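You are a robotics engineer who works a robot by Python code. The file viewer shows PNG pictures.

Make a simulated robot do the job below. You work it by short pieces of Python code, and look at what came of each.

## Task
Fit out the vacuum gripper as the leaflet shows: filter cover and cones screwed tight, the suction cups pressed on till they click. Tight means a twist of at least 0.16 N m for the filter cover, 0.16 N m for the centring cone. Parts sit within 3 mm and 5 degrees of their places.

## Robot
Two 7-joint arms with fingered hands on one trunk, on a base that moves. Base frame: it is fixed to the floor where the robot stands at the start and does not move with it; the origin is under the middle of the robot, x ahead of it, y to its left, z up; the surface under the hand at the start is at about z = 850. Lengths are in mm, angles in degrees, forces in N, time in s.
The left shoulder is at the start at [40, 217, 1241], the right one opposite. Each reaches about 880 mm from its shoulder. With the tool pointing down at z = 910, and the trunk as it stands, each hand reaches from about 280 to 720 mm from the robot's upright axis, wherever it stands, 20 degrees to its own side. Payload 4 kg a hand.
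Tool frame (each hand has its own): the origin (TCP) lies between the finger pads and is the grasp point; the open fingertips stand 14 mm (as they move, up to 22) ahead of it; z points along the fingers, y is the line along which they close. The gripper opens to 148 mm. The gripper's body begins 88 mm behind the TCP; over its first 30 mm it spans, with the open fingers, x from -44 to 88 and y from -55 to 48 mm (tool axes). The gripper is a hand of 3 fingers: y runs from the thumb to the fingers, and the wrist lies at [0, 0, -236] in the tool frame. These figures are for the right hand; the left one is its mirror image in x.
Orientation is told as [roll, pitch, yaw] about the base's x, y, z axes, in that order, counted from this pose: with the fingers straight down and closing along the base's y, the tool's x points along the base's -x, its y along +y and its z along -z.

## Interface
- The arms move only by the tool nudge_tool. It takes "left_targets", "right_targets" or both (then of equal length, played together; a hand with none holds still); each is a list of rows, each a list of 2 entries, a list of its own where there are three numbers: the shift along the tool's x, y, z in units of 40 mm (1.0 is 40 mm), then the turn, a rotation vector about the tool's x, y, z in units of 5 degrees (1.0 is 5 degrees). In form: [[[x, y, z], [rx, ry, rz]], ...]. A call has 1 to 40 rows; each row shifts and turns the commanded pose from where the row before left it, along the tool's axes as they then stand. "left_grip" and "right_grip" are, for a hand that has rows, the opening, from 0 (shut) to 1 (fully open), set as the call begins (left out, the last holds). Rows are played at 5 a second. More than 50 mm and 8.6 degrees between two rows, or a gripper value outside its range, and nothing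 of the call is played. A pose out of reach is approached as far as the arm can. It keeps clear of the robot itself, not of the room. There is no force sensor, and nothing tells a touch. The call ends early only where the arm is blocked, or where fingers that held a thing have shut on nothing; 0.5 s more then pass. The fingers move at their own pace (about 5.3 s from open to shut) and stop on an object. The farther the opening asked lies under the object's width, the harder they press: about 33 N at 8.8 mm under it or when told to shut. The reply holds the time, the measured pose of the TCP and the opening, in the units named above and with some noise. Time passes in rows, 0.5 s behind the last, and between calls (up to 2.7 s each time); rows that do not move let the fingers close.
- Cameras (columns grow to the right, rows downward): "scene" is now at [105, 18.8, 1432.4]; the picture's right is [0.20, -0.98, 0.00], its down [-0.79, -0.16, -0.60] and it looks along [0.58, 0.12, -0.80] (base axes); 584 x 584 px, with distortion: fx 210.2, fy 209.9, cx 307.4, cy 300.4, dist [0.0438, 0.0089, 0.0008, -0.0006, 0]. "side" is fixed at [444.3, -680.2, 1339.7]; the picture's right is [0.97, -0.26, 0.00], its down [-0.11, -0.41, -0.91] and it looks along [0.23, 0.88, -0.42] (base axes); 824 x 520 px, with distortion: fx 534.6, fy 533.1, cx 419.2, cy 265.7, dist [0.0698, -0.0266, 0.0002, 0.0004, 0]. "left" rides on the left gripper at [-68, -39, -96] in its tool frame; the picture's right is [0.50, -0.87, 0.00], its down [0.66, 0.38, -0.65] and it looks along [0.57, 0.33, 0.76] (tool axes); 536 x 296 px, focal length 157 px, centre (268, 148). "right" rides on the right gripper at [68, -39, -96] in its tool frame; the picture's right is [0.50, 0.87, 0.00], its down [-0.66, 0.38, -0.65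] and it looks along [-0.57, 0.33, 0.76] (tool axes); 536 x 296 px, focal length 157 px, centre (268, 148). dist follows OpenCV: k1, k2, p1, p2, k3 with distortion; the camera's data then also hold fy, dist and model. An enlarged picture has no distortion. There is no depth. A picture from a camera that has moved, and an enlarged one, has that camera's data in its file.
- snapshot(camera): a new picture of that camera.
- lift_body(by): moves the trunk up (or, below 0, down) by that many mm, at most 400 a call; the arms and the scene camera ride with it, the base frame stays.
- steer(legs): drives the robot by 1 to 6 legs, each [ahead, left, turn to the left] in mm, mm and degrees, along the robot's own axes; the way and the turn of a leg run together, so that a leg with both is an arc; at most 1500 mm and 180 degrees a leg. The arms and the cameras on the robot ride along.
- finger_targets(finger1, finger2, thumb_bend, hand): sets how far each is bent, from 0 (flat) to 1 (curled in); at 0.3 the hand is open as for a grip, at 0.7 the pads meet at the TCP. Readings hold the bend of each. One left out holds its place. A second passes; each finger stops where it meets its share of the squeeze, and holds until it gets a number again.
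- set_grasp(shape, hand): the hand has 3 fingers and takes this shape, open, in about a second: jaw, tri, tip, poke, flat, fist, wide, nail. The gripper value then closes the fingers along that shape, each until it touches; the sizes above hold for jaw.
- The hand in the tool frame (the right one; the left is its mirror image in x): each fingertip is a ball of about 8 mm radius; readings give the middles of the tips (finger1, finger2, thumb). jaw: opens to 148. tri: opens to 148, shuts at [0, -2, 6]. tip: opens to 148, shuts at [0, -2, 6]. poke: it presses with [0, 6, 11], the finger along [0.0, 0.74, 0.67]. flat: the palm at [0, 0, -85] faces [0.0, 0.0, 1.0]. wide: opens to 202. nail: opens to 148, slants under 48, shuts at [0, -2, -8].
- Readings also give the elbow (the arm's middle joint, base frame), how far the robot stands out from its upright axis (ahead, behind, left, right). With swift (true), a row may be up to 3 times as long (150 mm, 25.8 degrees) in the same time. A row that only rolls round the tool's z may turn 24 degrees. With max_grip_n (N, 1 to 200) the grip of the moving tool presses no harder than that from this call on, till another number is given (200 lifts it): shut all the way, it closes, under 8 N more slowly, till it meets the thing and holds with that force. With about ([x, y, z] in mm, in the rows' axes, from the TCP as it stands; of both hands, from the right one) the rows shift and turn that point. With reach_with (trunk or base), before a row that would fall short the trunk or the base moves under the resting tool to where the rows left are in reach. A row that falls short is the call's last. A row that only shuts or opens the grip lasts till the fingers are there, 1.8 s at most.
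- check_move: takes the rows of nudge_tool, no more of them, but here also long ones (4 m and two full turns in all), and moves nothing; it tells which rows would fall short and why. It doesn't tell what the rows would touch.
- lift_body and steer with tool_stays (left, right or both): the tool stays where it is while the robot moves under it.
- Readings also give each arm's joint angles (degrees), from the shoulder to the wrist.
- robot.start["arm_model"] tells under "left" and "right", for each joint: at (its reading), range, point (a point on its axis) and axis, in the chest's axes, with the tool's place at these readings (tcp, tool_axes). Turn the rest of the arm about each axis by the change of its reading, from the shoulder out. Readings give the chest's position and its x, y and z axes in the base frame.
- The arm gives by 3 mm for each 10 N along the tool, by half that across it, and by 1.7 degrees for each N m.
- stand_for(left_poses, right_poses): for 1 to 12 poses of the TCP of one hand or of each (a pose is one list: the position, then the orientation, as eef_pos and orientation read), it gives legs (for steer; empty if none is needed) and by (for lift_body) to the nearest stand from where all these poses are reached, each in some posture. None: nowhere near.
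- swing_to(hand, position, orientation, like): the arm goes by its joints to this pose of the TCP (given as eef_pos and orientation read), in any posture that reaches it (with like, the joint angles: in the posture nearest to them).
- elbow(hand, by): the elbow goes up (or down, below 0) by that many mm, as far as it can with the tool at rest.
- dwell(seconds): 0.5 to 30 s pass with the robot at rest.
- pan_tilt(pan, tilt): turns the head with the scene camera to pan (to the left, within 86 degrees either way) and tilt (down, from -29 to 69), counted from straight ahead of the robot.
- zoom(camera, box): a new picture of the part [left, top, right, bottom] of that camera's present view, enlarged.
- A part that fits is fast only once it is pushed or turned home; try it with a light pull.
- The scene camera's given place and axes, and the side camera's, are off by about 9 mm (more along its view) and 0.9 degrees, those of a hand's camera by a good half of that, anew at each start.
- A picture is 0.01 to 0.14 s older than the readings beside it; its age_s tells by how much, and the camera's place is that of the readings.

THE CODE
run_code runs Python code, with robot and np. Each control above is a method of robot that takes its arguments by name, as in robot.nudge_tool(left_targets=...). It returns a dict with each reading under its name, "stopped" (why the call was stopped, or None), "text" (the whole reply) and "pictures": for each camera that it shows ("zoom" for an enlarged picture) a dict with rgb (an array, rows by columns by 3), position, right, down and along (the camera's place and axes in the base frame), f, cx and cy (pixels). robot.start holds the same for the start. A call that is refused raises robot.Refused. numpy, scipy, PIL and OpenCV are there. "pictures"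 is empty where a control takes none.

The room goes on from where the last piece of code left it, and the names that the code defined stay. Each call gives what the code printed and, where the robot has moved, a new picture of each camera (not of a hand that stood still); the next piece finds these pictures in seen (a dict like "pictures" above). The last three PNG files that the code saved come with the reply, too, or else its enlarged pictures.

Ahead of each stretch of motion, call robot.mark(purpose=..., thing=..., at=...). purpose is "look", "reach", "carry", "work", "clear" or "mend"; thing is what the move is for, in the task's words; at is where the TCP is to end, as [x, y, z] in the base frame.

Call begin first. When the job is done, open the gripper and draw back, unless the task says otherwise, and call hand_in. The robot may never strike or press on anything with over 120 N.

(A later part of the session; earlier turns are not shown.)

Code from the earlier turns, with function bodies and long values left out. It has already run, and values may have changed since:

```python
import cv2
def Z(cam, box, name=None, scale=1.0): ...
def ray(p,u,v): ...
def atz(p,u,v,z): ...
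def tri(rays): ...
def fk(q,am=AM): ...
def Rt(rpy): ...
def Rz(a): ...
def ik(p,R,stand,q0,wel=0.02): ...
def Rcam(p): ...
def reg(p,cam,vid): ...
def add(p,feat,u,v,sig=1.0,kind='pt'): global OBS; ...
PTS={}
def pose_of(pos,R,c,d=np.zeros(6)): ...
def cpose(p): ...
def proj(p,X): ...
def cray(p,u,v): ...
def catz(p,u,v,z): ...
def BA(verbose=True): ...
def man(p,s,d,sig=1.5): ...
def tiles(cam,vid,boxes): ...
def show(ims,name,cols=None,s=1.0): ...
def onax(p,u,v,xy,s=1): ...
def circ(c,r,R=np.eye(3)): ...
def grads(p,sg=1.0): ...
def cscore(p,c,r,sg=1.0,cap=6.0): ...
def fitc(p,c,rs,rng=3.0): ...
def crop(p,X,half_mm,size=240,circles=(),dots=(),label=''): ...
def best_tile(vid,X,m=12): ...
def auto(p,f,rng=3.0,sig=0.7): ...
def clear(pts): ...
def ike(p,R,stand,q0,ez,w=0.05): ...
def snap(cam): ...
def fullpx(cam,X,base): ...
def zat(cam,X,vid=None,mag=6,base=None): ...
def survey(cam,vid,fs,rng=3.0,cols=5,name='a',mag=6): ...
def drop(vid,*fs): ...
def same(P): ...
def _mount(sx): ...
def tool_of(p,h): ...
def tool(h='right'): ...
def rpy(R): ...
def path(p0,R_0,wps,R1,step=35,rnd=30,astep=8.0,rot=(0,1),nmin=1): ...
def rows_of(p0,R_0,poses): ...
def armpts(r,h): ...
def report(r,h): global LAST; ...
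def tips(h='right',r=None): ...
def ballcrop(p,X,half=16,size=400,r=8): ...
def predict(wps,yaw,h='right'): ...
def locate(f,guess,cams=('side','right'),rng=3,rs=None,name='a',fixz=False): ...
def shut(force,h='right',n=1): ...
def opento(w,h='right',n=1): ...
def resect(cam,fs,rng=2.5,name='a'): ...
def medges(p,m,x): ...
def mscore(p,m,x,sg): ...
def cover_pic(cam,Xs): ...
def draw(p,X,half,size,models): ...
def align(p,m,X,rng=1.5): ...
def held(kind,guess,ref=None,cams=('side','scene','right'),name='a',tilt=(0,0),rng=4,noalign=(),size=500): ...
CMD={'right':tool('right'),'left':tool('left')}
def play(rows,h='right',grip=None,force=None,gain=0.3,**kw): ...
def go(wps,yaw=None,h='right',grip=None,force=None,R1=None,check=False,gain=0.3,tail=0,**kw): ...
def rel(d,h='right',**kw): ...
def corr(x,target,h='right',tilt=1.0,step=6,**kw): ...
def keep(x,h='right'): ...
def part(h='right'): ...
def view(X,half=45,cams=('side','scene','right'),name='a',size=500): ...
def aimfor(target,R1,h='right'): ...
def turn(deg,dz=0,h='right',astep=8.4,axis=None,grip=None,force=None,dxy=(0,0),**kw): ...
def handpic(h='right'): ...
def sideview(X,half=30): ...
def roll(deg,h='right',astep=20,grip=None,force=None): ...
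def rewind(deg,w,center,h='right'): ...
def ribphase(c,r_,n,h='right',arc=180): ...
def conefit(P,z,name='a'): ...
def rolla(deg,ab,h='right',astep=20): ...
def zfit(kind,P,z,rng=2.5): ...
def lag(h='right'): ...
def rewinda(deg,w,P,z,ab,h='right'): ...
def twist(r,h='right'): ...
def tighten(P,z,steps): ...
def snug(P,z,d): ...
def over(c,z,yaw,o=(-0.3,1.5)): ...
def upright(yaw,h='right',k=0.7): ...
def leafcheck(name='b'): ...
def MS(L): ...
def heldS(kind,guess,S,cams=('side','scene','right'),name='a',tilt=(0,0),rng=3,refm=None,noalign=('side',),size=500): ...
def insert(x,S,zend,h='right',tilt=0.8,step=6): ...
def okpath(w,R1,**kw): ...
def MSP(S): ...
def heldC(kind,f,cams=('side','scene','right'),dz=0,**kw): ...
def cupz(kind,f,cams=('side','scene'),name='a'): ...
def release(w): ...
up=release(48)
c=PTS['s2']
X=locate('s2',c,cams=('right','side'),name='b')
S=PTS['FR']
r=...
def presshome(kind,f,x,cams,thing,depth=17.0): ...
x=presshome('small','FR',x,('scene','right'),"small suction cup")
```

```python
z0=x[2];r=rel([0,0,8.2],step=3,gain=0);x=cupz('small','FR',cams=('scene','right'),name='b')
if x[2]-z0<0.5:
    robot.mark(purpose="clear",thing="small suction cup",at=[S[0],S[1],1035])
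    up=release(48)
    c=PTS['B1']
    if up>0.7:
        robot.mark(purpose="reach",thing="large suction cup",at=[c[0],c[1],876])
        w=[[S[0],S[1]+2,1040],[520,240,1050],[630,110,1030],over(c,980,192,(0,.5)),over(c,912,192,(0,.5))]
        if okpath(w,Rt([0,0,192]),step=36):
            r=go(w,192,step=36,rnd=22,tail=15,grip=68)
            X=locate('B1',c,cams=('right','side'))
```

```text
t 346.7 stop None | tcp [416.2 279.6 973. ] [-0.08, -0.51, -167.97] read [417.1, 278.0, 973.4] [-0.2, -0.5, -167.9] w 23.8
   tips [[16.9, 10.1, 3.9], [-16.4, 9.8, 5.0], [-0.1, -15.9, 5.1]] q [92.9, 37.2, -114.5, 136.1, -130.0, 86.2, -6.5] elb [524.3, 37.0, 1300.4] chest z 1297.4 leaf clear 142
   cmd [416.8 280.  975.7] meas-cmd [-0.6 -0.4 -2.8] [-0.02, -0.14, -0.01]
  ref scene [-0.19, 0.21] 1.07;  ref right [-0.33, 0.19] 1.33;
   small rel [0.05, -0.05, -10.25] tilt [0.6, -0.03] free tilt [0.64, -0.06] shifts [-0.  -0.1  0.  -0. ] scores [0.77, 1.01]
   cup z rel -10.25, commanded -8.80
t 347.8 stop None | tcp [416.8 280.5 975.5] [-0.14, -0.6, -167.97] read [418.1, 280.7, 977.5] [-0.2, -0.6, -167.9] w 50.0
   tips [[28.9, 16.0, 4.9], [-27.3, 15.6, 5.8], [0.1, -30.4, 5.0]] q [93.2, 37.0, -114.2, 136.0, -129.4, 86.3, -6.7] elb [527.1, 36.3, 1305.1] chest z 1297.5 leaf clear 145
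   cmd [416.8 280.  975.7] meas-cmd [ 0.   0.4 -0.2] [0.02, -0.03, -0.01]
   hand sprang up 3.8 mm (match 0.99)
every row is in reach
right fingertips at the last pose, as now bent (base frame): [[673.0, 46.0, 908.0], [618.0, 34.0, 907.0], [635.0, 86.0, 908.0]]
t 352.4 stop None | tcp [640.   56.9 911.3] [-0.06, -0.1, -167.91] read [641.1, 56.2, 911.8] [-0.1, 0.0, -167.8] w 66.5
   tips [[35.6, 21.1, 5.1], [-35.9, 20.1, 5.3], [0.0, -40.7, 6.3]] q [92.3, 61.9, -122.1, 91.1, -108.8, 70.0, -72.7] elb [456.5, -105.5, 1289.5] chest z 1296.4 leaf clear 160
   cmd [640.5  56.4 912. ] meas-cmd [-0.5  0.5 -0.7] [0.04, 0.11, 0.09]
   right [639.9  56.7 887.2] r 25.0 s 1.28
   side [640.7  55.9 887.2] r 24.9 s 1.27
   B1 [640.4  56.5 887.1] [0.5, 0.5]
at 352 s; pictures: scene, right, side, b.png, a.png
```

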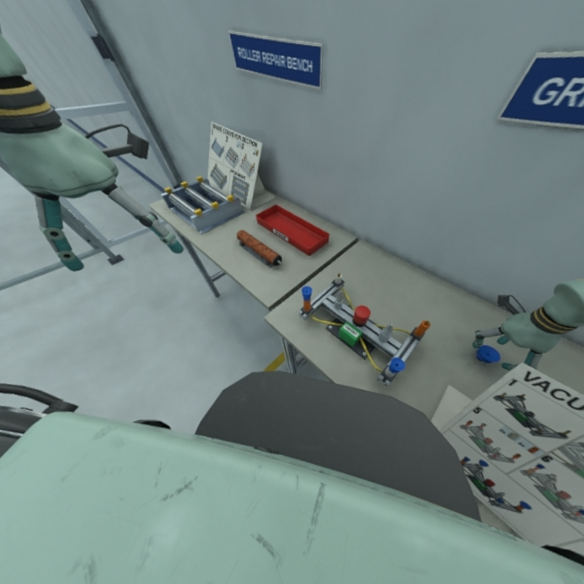

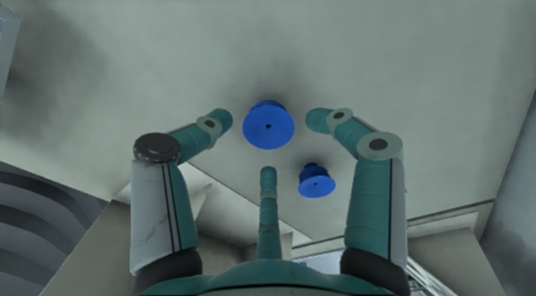

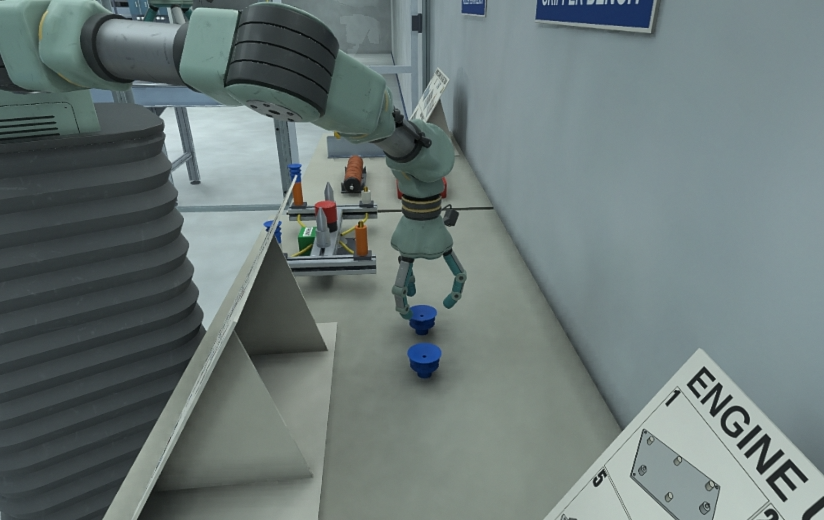

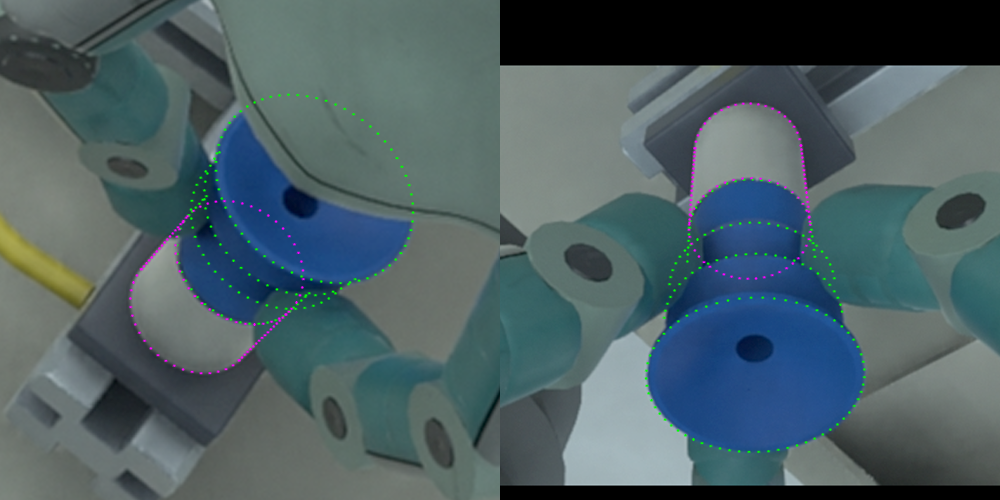

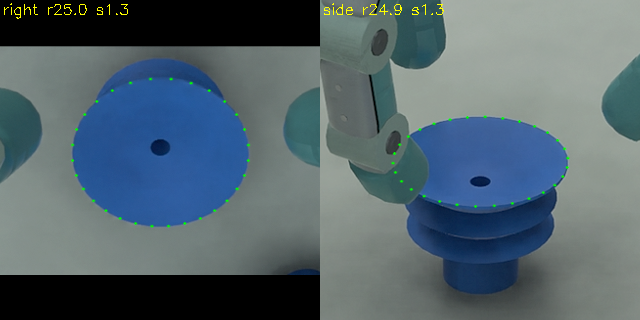

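```python
r=go([over(c,877.3,192,(0,.3))],192,step=10)
X=locate('B1',c,cams=('right','side'),name='b');S=PTS['BL']
if np.linalg.norm(X-c)<2.5 and not r['stopped']:
    r=shut(25)
    x=held('big',c-[0,0,38],None,rng=2,cams=('side','right'),name='c')
    if 34<r['right_gripper_width']<48 and np.abs(x[3:]).max()<4:
        x[3:]*=0.5;keep(x)
        R1_=upright(200);t=aimfor(S+[0,0,12],R1_);p0=CMD['right'][0]
        w=[[p0[0]+5,p0[1],990],[665,260,1055],[t[0],t[1],1055],t]
        if okpath(w+[t-[0,0,32]],R1_,step=40):
            robot.mark(purpose="carry",thing="large suction cup",at=[S[0],S[1],974])
            r=go(w,R1=R1_,step=40,rnd=30,tail=12,rot=(0.3,0.9))
            x=heldC('big','BL')
```

```text
t 353.9 stop None | tcp [641.3  56.7 877.8] [-0.09, 0.06, -167.91] read [640.9, 56.6, 878.6] [-0.1, 0.0, -167.9] w 66.5
   tips [[35.6, 21.1, 5.1], [-35.9, 20.1, 5.3], [0.0, -40.7, 6.3]] q [87.0, 59.9, -121.3, 87.8, -108.2, 65.5, -71.5] elb [464.0, -96.3, 1274.4] chest z 1296.4 leaf clear 145
   cmd [640.6  56.2 877.3] meas-cmd [0.7 0.5 0.5] [0.1, -0.04, 0.09]
   right [640.5  54.9 887.2] r 25.1 s 1.24
   side [640.6  55.9 887.2] r 24.9 s 1.39
   B1 [640.6  55.2 887.5] [0.2, 0.2]
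t 355.9 stop None | tcp [641.3  56.6 877.6] [-0.08, 0.09, -167.9] read [640.9, 56.5, 878.4] [-0.1, 0.0, -167.9] w 38.4
   tips [[22.9, 14.1, 5.1], [-25.0, 15.1, 4.5], [0.0, -23.9, 4.8]] q [86.9, 59.9, -121.3, 87.8, -108.2, 65.4, -71.5] elb [464.0, -96.3, 1274.4] chest z 1296.4 leaf clear 144
   cmd [640.8  56.4 877.4] meas-cmd [0.5 0.3 0.2] [0.07, -0.06, 0.07]
   big bottom [640.48, 53.56, 851.26] tilt [0.61, 0.36] scores [1.06, 0.94] 
every row is in reach
right fingertips at the last pose, as now bent (base frame): [[657.0, 538.0, 961.0], [613.0, 520.0, 961.0], [623.0, 565.0, 960.0]]
t 361.6 stop None | tcp [631.4 544.4 995.5] [0.11, 0.16, -159.91] read [631.8, 542.4, 997.1] [0.2, 0.1, -159.9] w 38.3
   tips [[22.9, 14.1, 5.1], [-25.0, 15.1, 4.5], [0.0, -23.9, 4.8]] q [90.7, -6.8, -112.0, 39.4, -99.5, 91.3, -73.2] elb [480.5, 305.5, 1291.5] chest z 1297.1 leaf clear 231
   cmd [631.  543.5 996.4] meas-cmd [ 0.4  1.  -0.9] [0.13, -0.03, 0.09]
  ref scene [-0.13, 0.27] 1.04;  ref right [0.64, -1.22] 1.41;
   big rel [-1.13, 0.92, 12.29] tilt [0.21, -0.22] free tilt [0.22, -0.19] shifts [-0.3 -0.   0.  -0.   0.1 -0. ] scores [1.15, 0.95, 1.06]
   to stem [-0.73, 0.62, 12.29]
at 362 s; pictures: scene, right, side, b.png, c.png, a.png
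```

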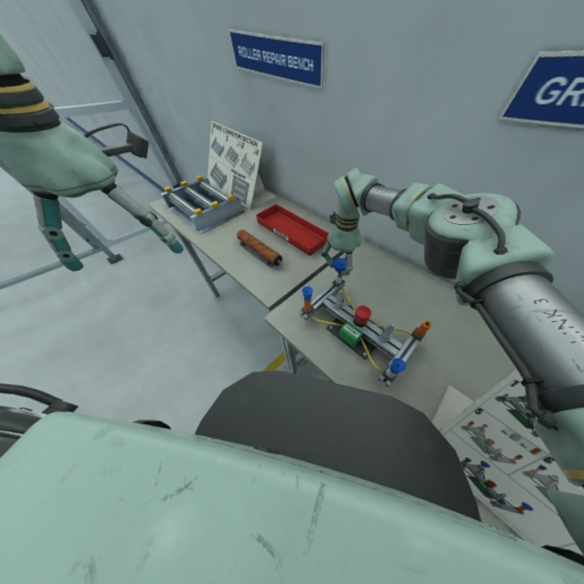

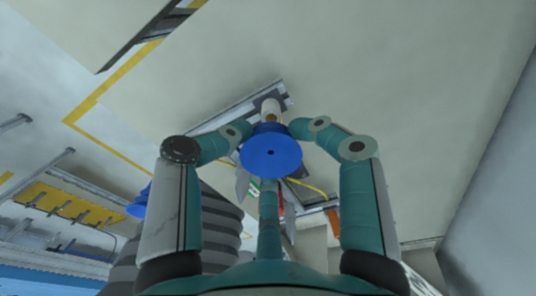

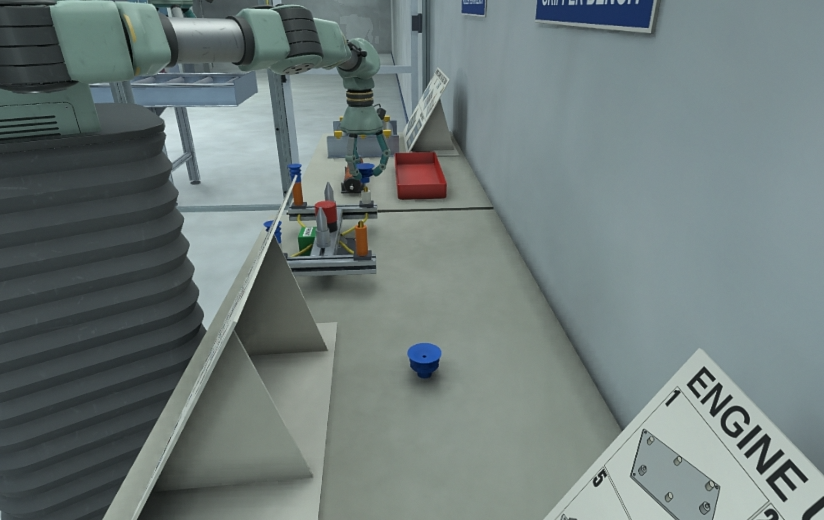

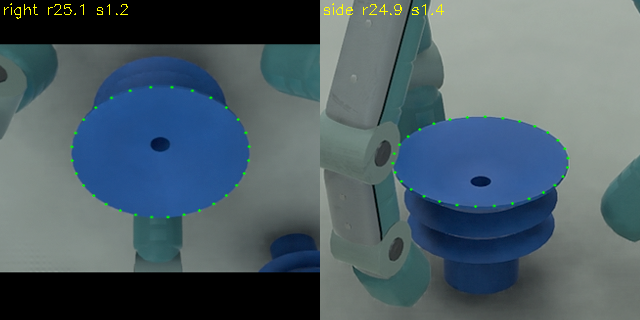

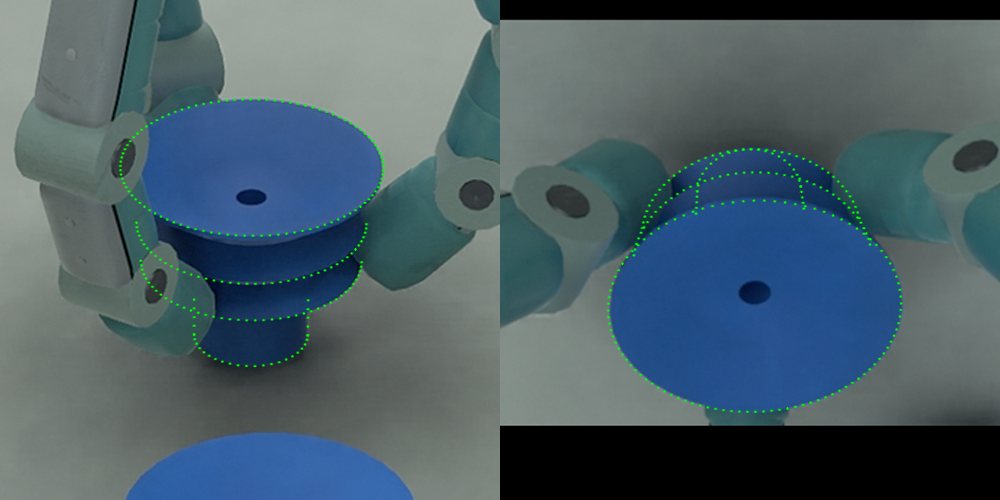

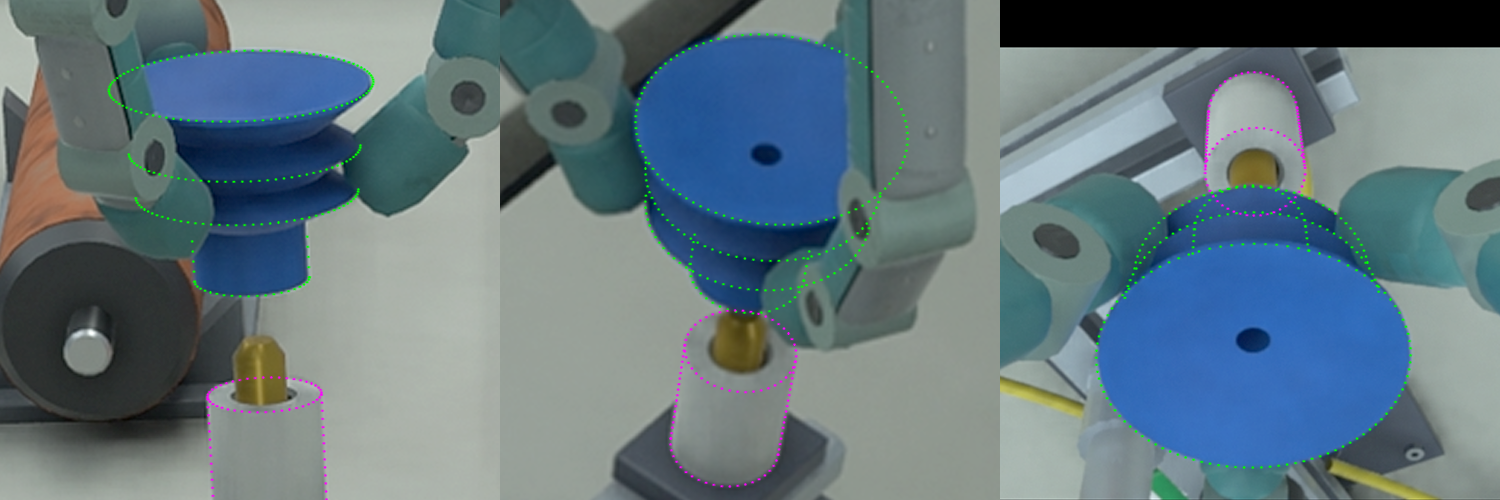

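```python
x=presshome('big','BL',x,('side','scene','right'),"large suction cup")
```

```text
t 362.8 stop None | tcp [631.7 541.8 984.3] [0.15, 0.16, -159.96] read [630.4, 541.7, 986.0] [0.2, 0.1, -159.9] w 38.5
   tips [[22.9, 14.1, 5.1], [-25.0, 15.1, 4.5], [0.0, -23.9, 4.8]] q [89.5, -7.0, -112.1, 38.8, -99.7, 90.2, -73.0] elb [480.7, 307.5, 1284.4] chest z 1297.1 leaf clear 227
   cmd [631.9 543.2 985. ] meas-cmd [-0.2 -1.4 -0.7] [0.23, -0.19, 0.01]
  ref scene [-0.17, 0.23] 1.07;  ref right [1.82, 0.0] 1.36;
   big rel [-1.37, -0.14, 0.59] tilt [0.36, 0.23] free tilt [0.01, -0.63] shifts [-0.5  0.  -0.1 -0.2  0.7 -0. ] scores [1.12, 0.91, 1.01]
   to stem [-0.97, -0.44, 0.59]
t 364.6 stop None | tcp [631.5 542.  973.3] [0.11, 0.31, -159.91] read [631.5, 542.7, 973.2] [0.2, 0.2, -160.0] w 38.8
   tips [[22.9, 14.1, 5.1], [-25.0, 15.1, 4.5], [0.0, -23.9, 4.8]] q [87.9, -8.0, -112.3, 36.0, -99.8, 89.5, -74.2] elb [477.5, 310.8, 1270.3] chest z 1296.3 leaf clear 224
   cmd [632.9 543.7 967.4] meas-cmd [-1.4 -1.7  5.9] [0.31, -0.31, 0.07]
  ref scene [-0.14, 0.02] 1.11;  ref right [1.19, 1.1] 1.04;
   big rel [-0.62, 0.04, -10.39] tilt [0.34, 0.32] free tilt [0.3, 0.37] shifts [ 0.2 -0.  -0.4 -0.   0.1  0.1] scores [1.16, 0.93, 1.08]
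   cup z rel -10.39, commanded -17.00
at 365 s; pictures: scene, right, side, b.png, a.png
```

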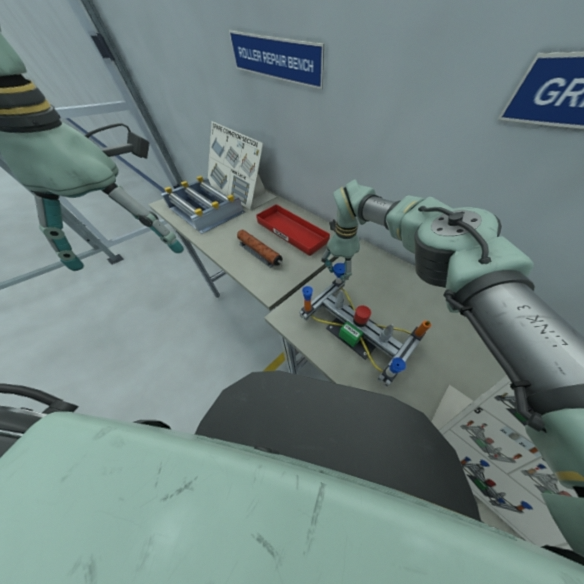

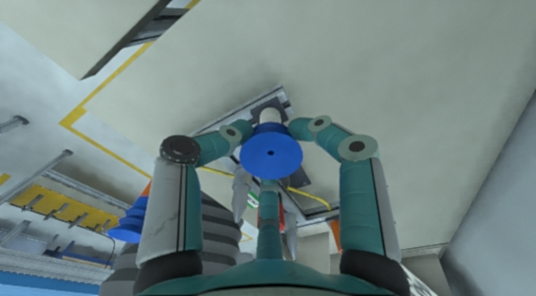

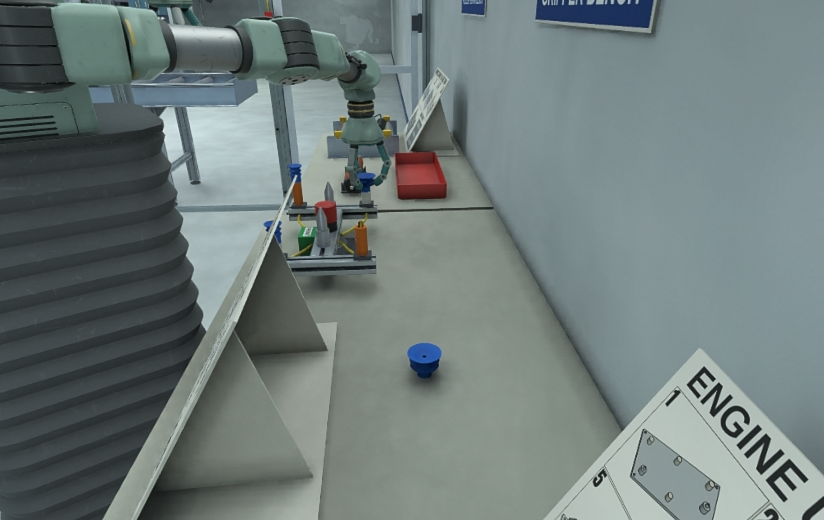

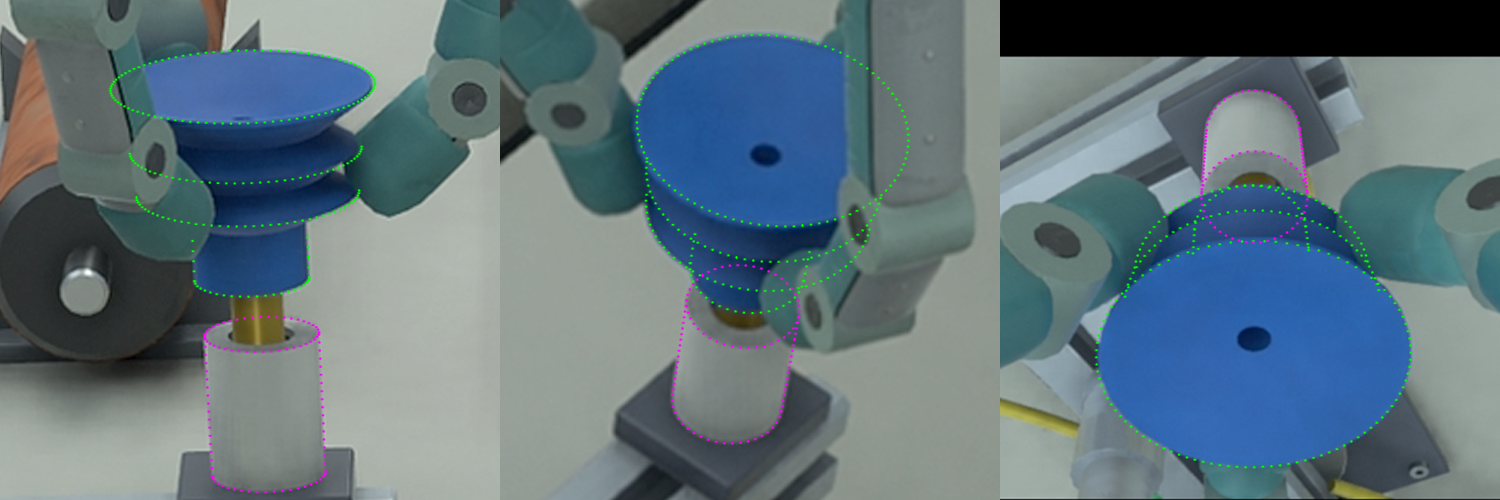

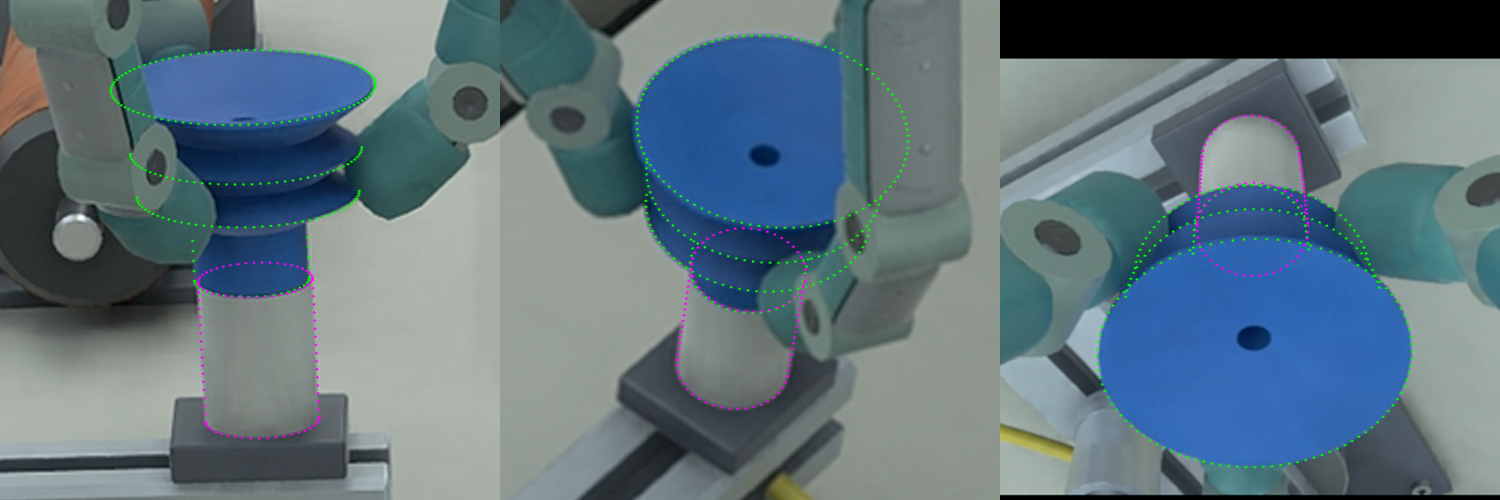

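```python
z0=x[2]; r=rel([0,0,9.0],step=3,gain=0); x=cupz('big','BL',cams=('side','scene','right')); print('rise',x[2]-z0)
```

```text
t 365.9 stop None | tcp [632.3 542.8 973.3] [0.12, 0.08, -159.96] read [632.2, 542.7, 974.9] [0.2, 0.0, -160.0] w 38.8
   tips [[22.6, 12.6, 4.8], [-25.0, 15.1, 4.5], [0.0, -23.9, 4.8]] q [88.3, -7.5, -112.3, 37.3, -99.8, 89.5, -73.4] elb [476.9, 307.1, 1274.2] chest z 1297.1 leaf clear 223
   cmd [632.9 543.7 976.4] meas-cmd [-0.6 -0.9 -3.1] [0.22, -0.1, 0.01]
  ref scene [-0.12, 0.07] 1.14;  ref right [1.18, -0.17] 1.04;
   big rel [-0.58, 0.12, -10.54] tilt [0.2, 0.44] free tilt [0.3, 0.63] shifts [ 0.3 -0.1 -0.4 -0.1  0.2  0. ] scores [1.12, 0.93, 1.06]
   cup z rel -10.54, commanded -8.00
rise -0.1556831941885548
at 366 s; pictures: scene, side, a.png
```

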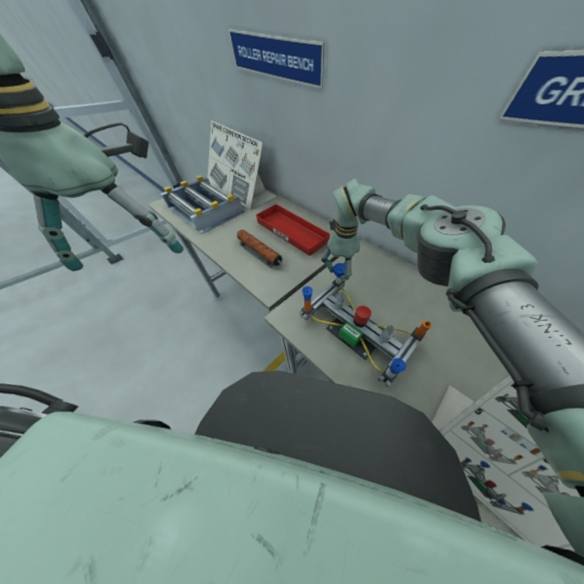

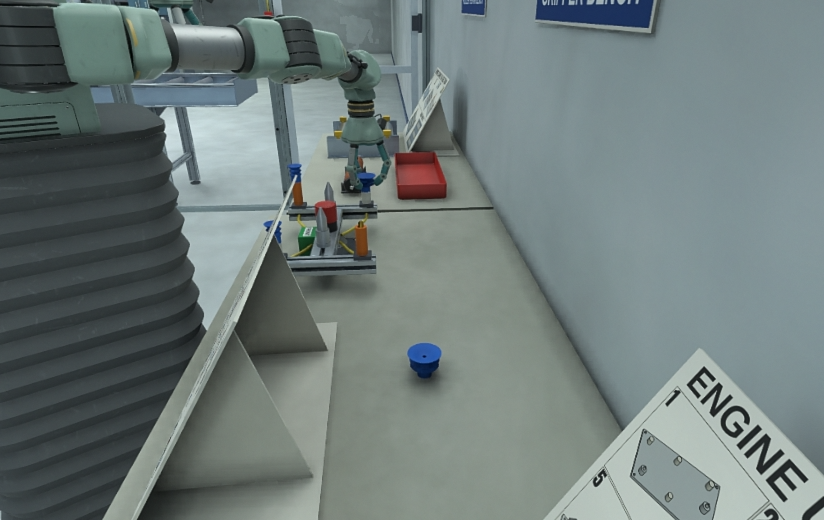

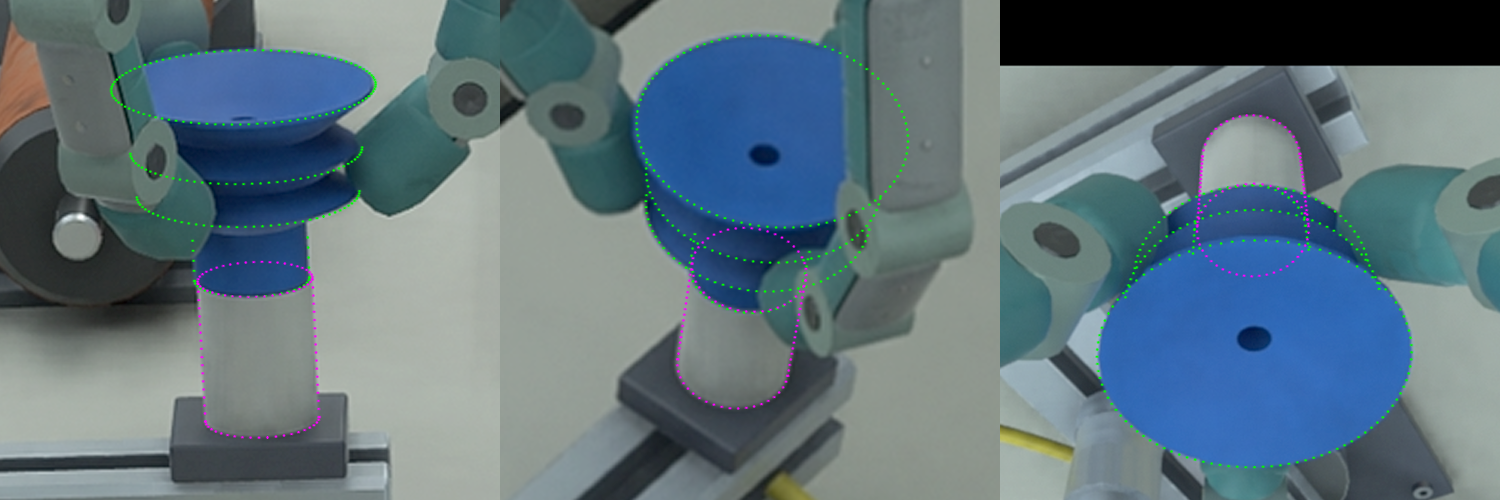

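```python
c=PTS['B2']
p=CMD['right'][0]
W=[np.array([p[0],p[1],1050.]),np.array([640,246,1055.]),np.array([632,90,1030.]),over(c,980,192,(0,.5)),over(c,912,192,(0,.5))]
predict(W,192)
okpath(W,Rt([0,0,192]),step=40,rnd=25)
```

```text
q [  96.    74.2 -127.4   89.7 -106.7   68.4  -86.5] err 0.0 elbow [ 402.1 -164.2 1292.7] min clear 141 [146.9 141.9 141.4 145.4 153.6 165.3 179.8]
every row is in reach
right fingertips at the last pose, as now bent (base frame): [[640.0, -64.0, 908.0], [594.0, -76.0, 908.0], [610.0, -33.0, 908.0]]
at 366 s; pictures: scene, side
```

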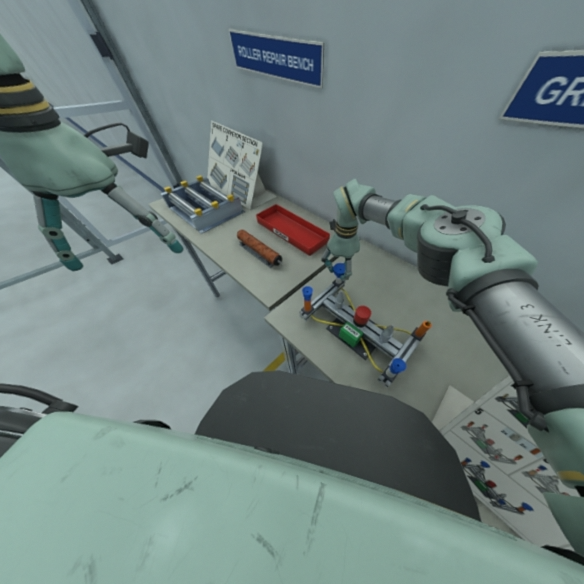

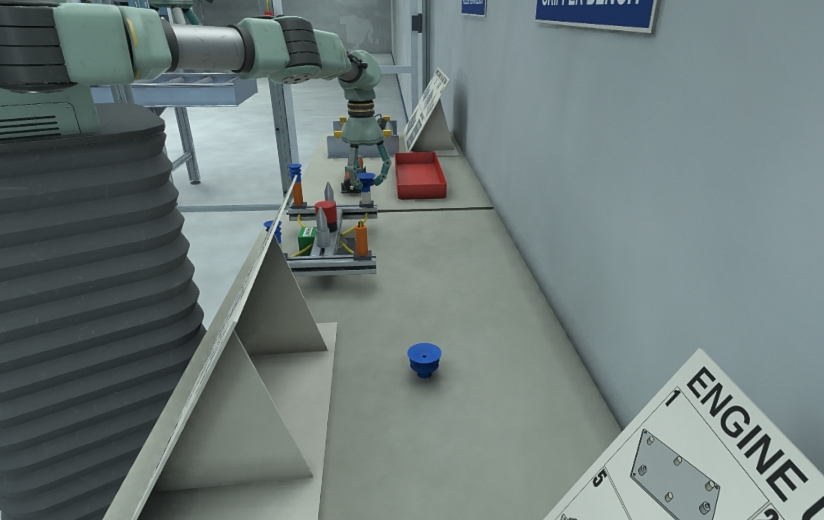

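```python
robot.mark(purpose="clear",thing="large suction cup",at=[float(p[0]),float(p[1]),float(p[2])])
up=release(68)
if up>=0.7:
    robot.mark(purpose="reach",thing="large suction cup",at=[float(v) for v in over(c,877.3,192,(0,.3))])
    r=go(W,192,step=40,rnd=25,tail=15)
    c2=locate('B2',c,cams=('right','side'))
```

```text
t 367.1 stop None | tcp [631.8 542.9 975.4] [0.07, 0.12, -160.01] read [631.5, 542.1, 976.8] [0.2, 0.1, -160.0] w 68.8
   tips [[36.4, 21.3, 5.3], [-37.3, 22.3, 6.0], [-0.7, -42.3, 6.8]] q [88.5, -7.5, -112.3, 37.4, -99.8, 89.7, -73.5] elb [478.4, 308.7, 1273.9] chest z 1297.2 leaf clear 224
   cmd [632.9 543.7 976.4] meas-cmd [-1.1 -0.7 -1. ] [0.28, -0.12, -0.04]
   hand sprang up 2.8 mm (match 0.97)
t 373.1 stop None | tcp [613.7 -55.9 912.4] [0.0, 0.02, -167.78] read [615.2, -55.0, 913.0] [0.0, 0.0, -167.7] w 68.5
   tips [[36.4, 21.3, 5.3], [-36.6, 20.3, 5.9], [-0.7, -42.3, 6.8]] q [95.0, 75.3, -125.2, 90.7, -108.2, 69.8, -86.9] elb [397.7, -168.2, 1291.0] chest z 1296.2 leaf clear 138
   cmd [614.7 -55.4 912. ] meas-cmd [-1.  -0.4  0.4] [0.0, -0.02, 0.22]
   right [614.1 -57.3 887.2] r 25.1 s 1.28
   side [614.3 -56.7 887.2] r 25.4 s 1.27
   B2 [614.2 -57.2 887.5] [0.0, 0.0]
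at 373 s; pictures: scene, right, side, a.png
```

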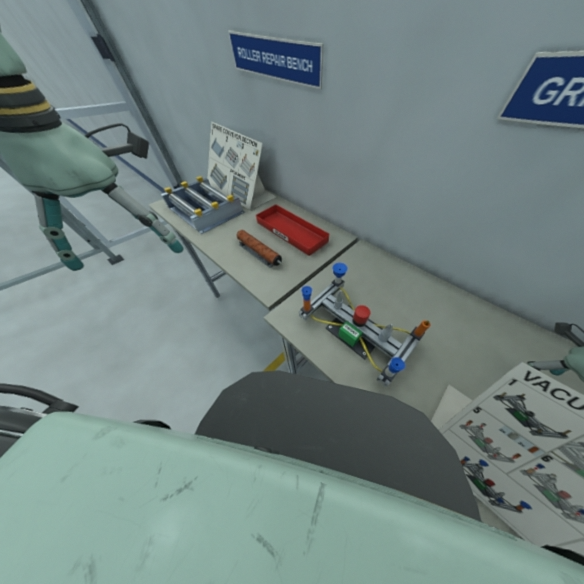

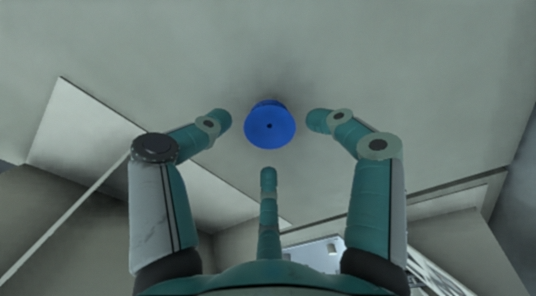

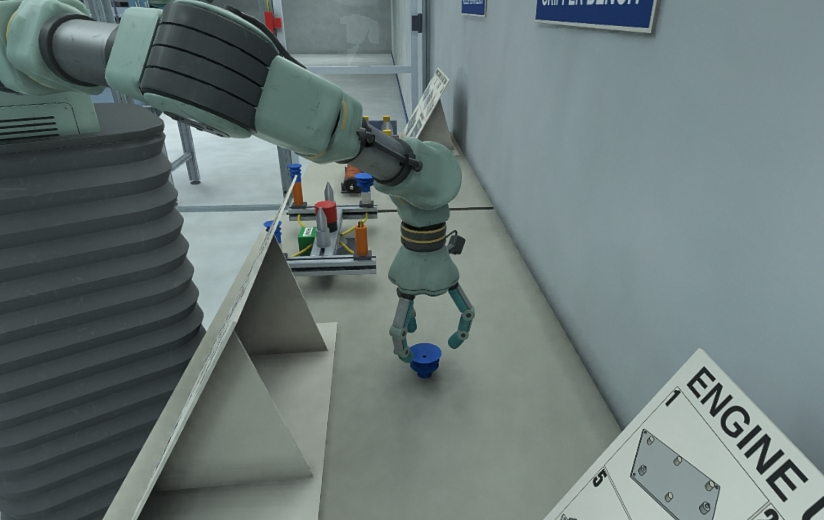

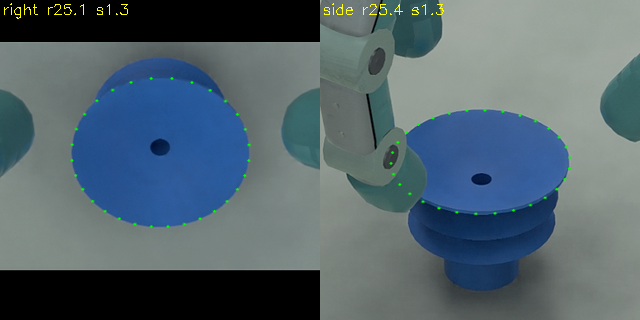

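```python
c=np.array([614.5,-57.0,887.2])
r=go([over(c,877.3,192,(0,.3))],192,step=10)
c3=locate('B2',c,cams=('right','side'),name='b')
if np.linalg.norm((c3-c)[:2])<2.5:
    r=shut(25)
    x=held('big',c-[0,0,38],None,rng=2,cams=('side','right'))
```

```text
t 374.6 stop None | tcp [616.2 -54.9 878.3] [-0.11, -0.14, -168.28] read [615.3, -57.1, 879.3] [-0.1, -0.1, -168.1] w 68.5
   tips [[36.4, 21.3, 5.3], [-36.6, 20.3, 5.9], [-0.7, -42.3, 6.8]] q [88.9, 72.7, -124.6, 86.9, -105.4, 63.6, -85.4] elb [407.2, -159.4, 1277.4] chest z 1296.2 leaf clear 125
   cmd [614.4 -56.7 877.3] meas-cmd [1.8 1.8 1. ] [0.08, 0.16, -0.28]
   right [615.5 -55.  887.2] r 25.0 s 1.24
   side [614.9 -55.9 887.2] r 24.9 s 1.33
   B2 [615.1 -55.3 886.7] [0.1, 0.1]
t 376.7 stop None | tcp [616.3 -55.5 877.8] [-0.09, -0.1, -168.26] read [615.3, -57.6, 878.8] [-0.1, -0.1, -168.1] w 40.2
   tips [[22.7, 14.0, 6.3], [-24.0, 14.3, 4.9], [0.4, -23.5, 5.4]] q [88.8, 72.7, -124.6, 86.8, -105.3, 63.5, -85.4] elb [407.2, -159.4, 1277.4] chest z 1296.2 leaf clear 125
   cmd [615.  -56.2 877.6] meas-cmd [1.3 0.7 0.2] [0.04, 0.07, -0.18]
   big bottom [615.65, -57.89, 849.97] tilt [0.65, 0.44] scores [1.05, 0.97]
at 377 s; pictures: scene, right, side, b.png, a.png
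```

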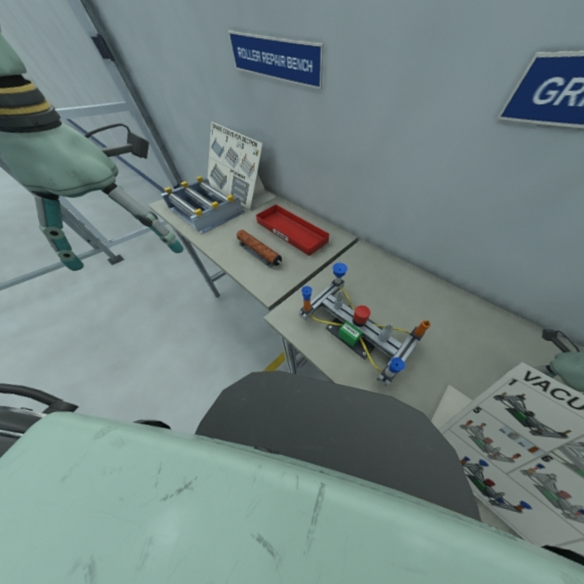

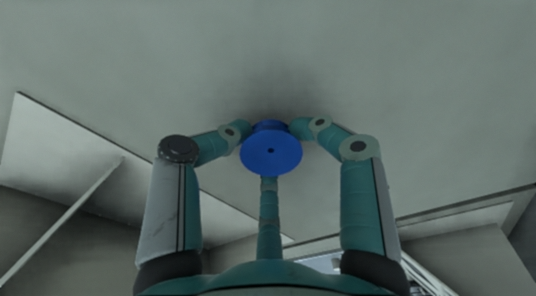

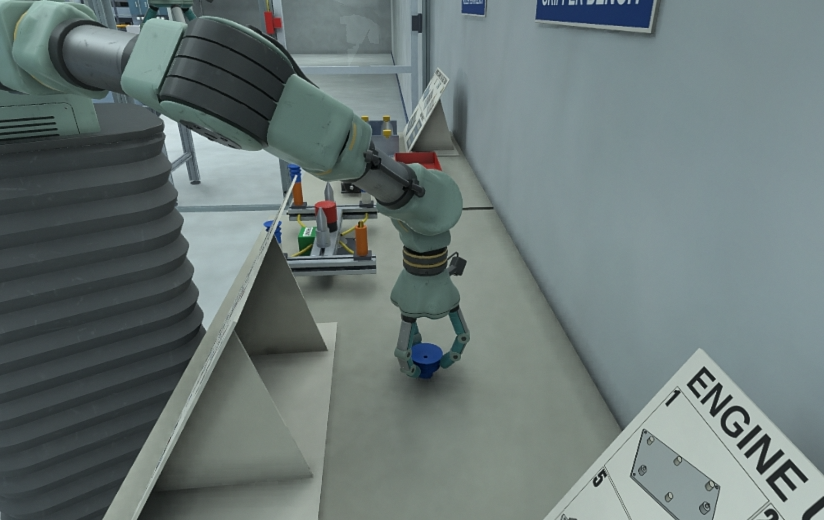

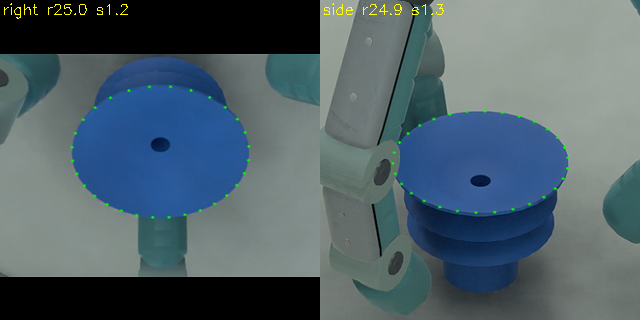

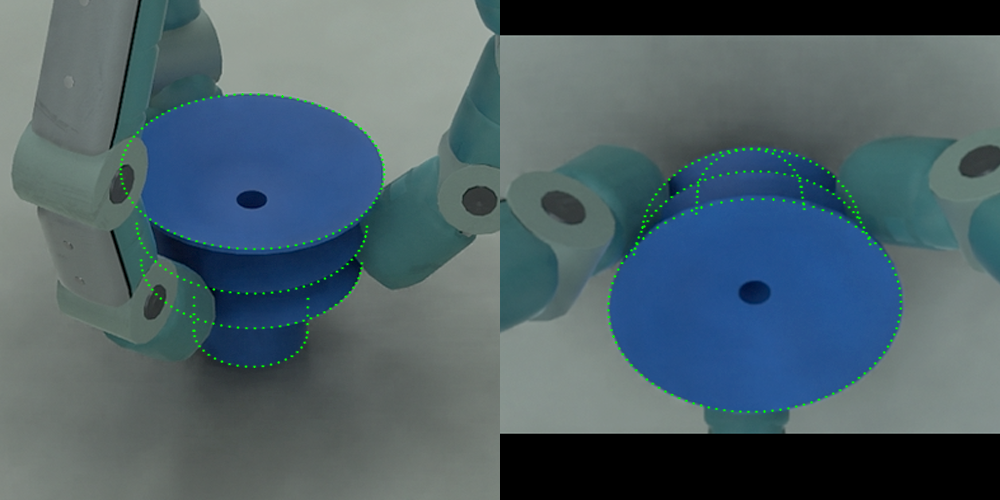

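```python
x[3:]*=.5; keep(x)
S=PTS['BR'];R1_=upright(190);t=aimfor(S+[0,0,12],R1_);print(t)
p=CMD['right'][0]
w=[np.array([p[0],p[1],950.]),np.array([612,60,1045.]),np.array([t[0]+5,t[1]-35,1065.]),np.array([t[0],t[1],1062.]),t]
predict(w,190)
if okpath(w,R1_,step=40,rnd=30):
    robot.mark(purpose="carry",thing="large suction cup",at=[float(v) for v in t-[0,0,12]])
    r=go(w,R1=R1_,step=40,rnd=30,tail=12)
    x=heldC('big','BR')
```

```text
[ 573.4  247.9 1024.8]
q [ 100.6   44.7 -112.1  109.  -113.3   87.9  -43.3] err 0.0 elbow [ 508.6  -13.1 1336.3] min clear 129 [220.4 212.1 204.2 200.3 201.3 207.1 217.4]
every row is in reach
right fingertips at the last pose, as now bent (base frame): [[598.0, 237.0, 1021.0], [552.0, 228.0, 1021.0], [569.0, 270.0, 1021.0]]
t 381.1 stop None | tcp [ 574.4  248.1 1024.4] [0.25, 0.32, -169.61] read [573.7, 246.5, 1027.7] [0.2, 0.3, -169.7] w 40.2
   tips [[23.5, 13.3, 5.3], [-24.3, 14.7, 4.8], [0.4, -23.5, 5.4]] q [98.5, 46.2, -108.4, 110.5, -116.3, 91.3, -44.1] elb [505.2, -16.3, 1326.6] chest z 1297.4 leaf clear 198
   cmd [ 573.4  247.9 1024.8] meas-cmd [ 0.9  0.2 -0.5] [0.03, -0.24, 0.39]
  ref scene [-0.26, 0.34] 1.59;  ref right [1.06, -1.8] 1.31;
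   big rel [-0.6, -0.07, 13.14] tilt [0.62, 0.06] free tilt [0.58, -0.22] shifts [-0.3 -0.  -0.   0.   0.2 -0.1] scores [1.25, 1.34, 1.08]
   to stem [-1.1, -0.08, 13.14]
at 381 s; pictures: scene, right, side, a.png
```

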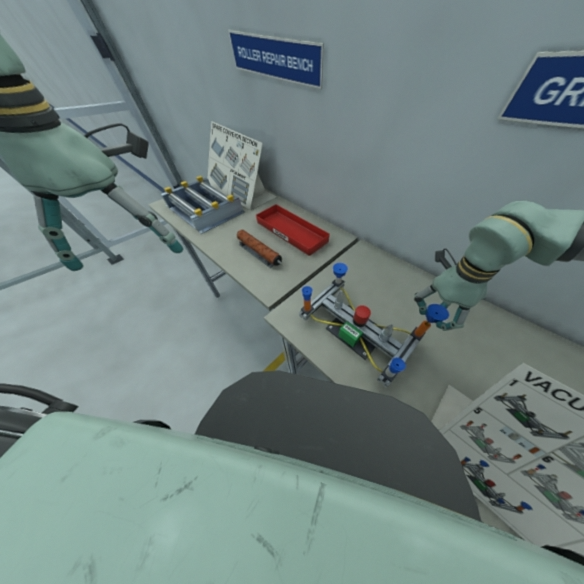

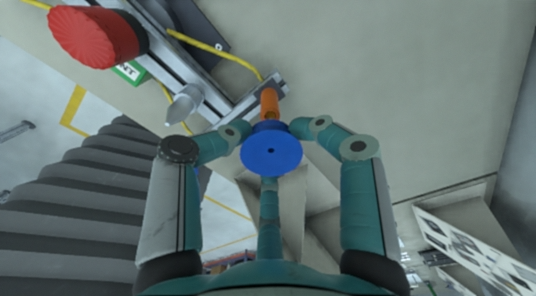

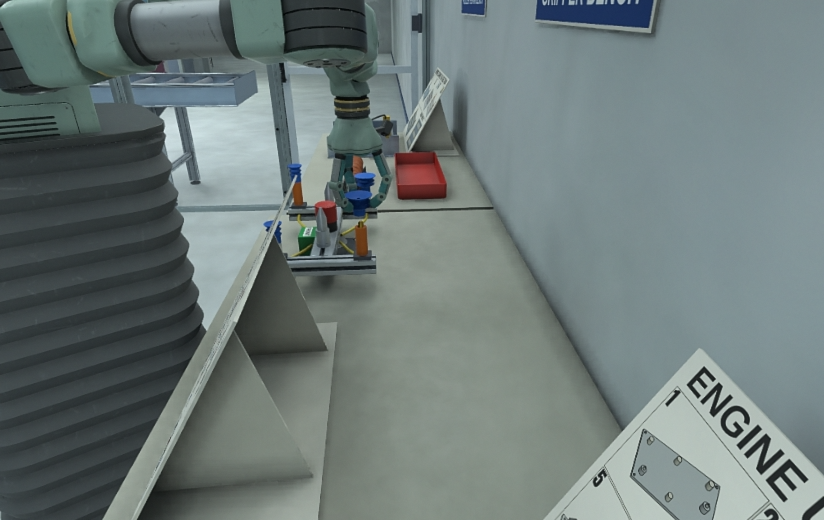

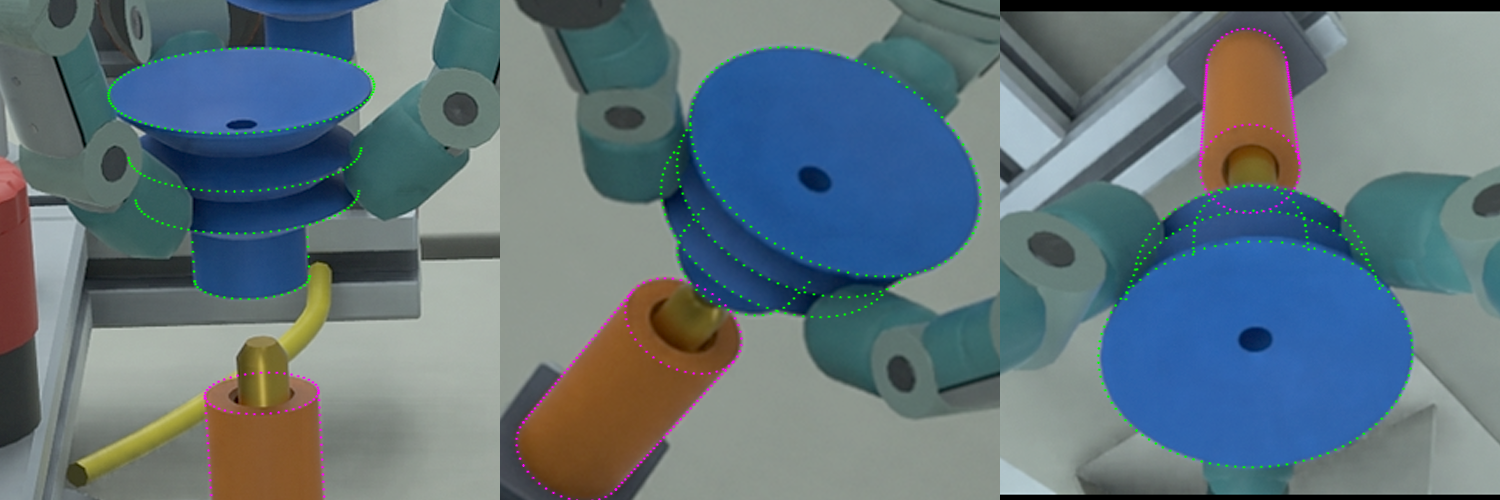

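```python
x=presshome('big','BR',x,('side','scene','right'),"large suction cup")
```

```text
t 382.3 stop None | tcp [ 574.2  248.2 1011.9] [0.55, -0.3, -169.67] read [573.1, 246.4, 1013.8] [0.5, -0.3, -169.6] w 40.1
   tips [[23.3, 13.4, 4.5], [-24.3, 14.7, 4.8], [0.4, -23.5, 5.4]] q [97.0, 45.8, -108.8, 109.5, -116.7, 90.4, -44.1] elb [510.0, -16.7, 1322.7] chest z 1297.4 leaf clear 189
   cmd [ 574.9  248.2 1012.8] meas-cmd [-0.7 -0.1 -0.8] [0.07, 0.21, 0.21]
  ref scene [-0.34, 0.2] 1.55;  ref right [0.12, -1.05] 1.26;
   big rel [-0.09, -0.66, 0.31] tilt [0.22, 0.29] free tilt [0.24, 0.21] shifts [-0.1 -0.   0.1 -0.   0.  -0.1] scores [1.33, 1.33, 1.13]
   to stem [-0.59, -0.67, 0.31]
t 383.9 stop None | tcp [ 573.9  248.4 1000.5] [0.54, -0.18, -169.68] read [574.5, 248.0, 1002.2] [0.4, -0.2, -169.7] w 39.8
   tips [[23.3, 14.9, 5.6], [-24.3, 14.7, 4.8], [0.4, -23.5, 5.4]] q [95.5, 45.2, -109.0, 108.6, -117.5, 89.2, -43.7] elb [509.2, -11.7, 1313.7] chest z 1297.0 leaf clear 181
   cmd [575.5 248.9 995.4] meas-cmd [-1.6 -0.6  5. ] [0.11, 0.09, 0.2]
  ref scene [-0.22, 0.04] 1.38;  ref right [0.19, -0.1] 0.95;
   big rel [0.29, -0.33, -10.65] tilt [-0.39, 0.17] free tilt [-0.21, 0.0] shifts [ 0.1 -0.1 -0.1 -0.1  0.2  0.1] scores [1.34, 1.34, 1.04]
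   cup z rel -10.65, commanded -17.00
at 384 s; pictures: scene, right, side, b.png, a.png
```

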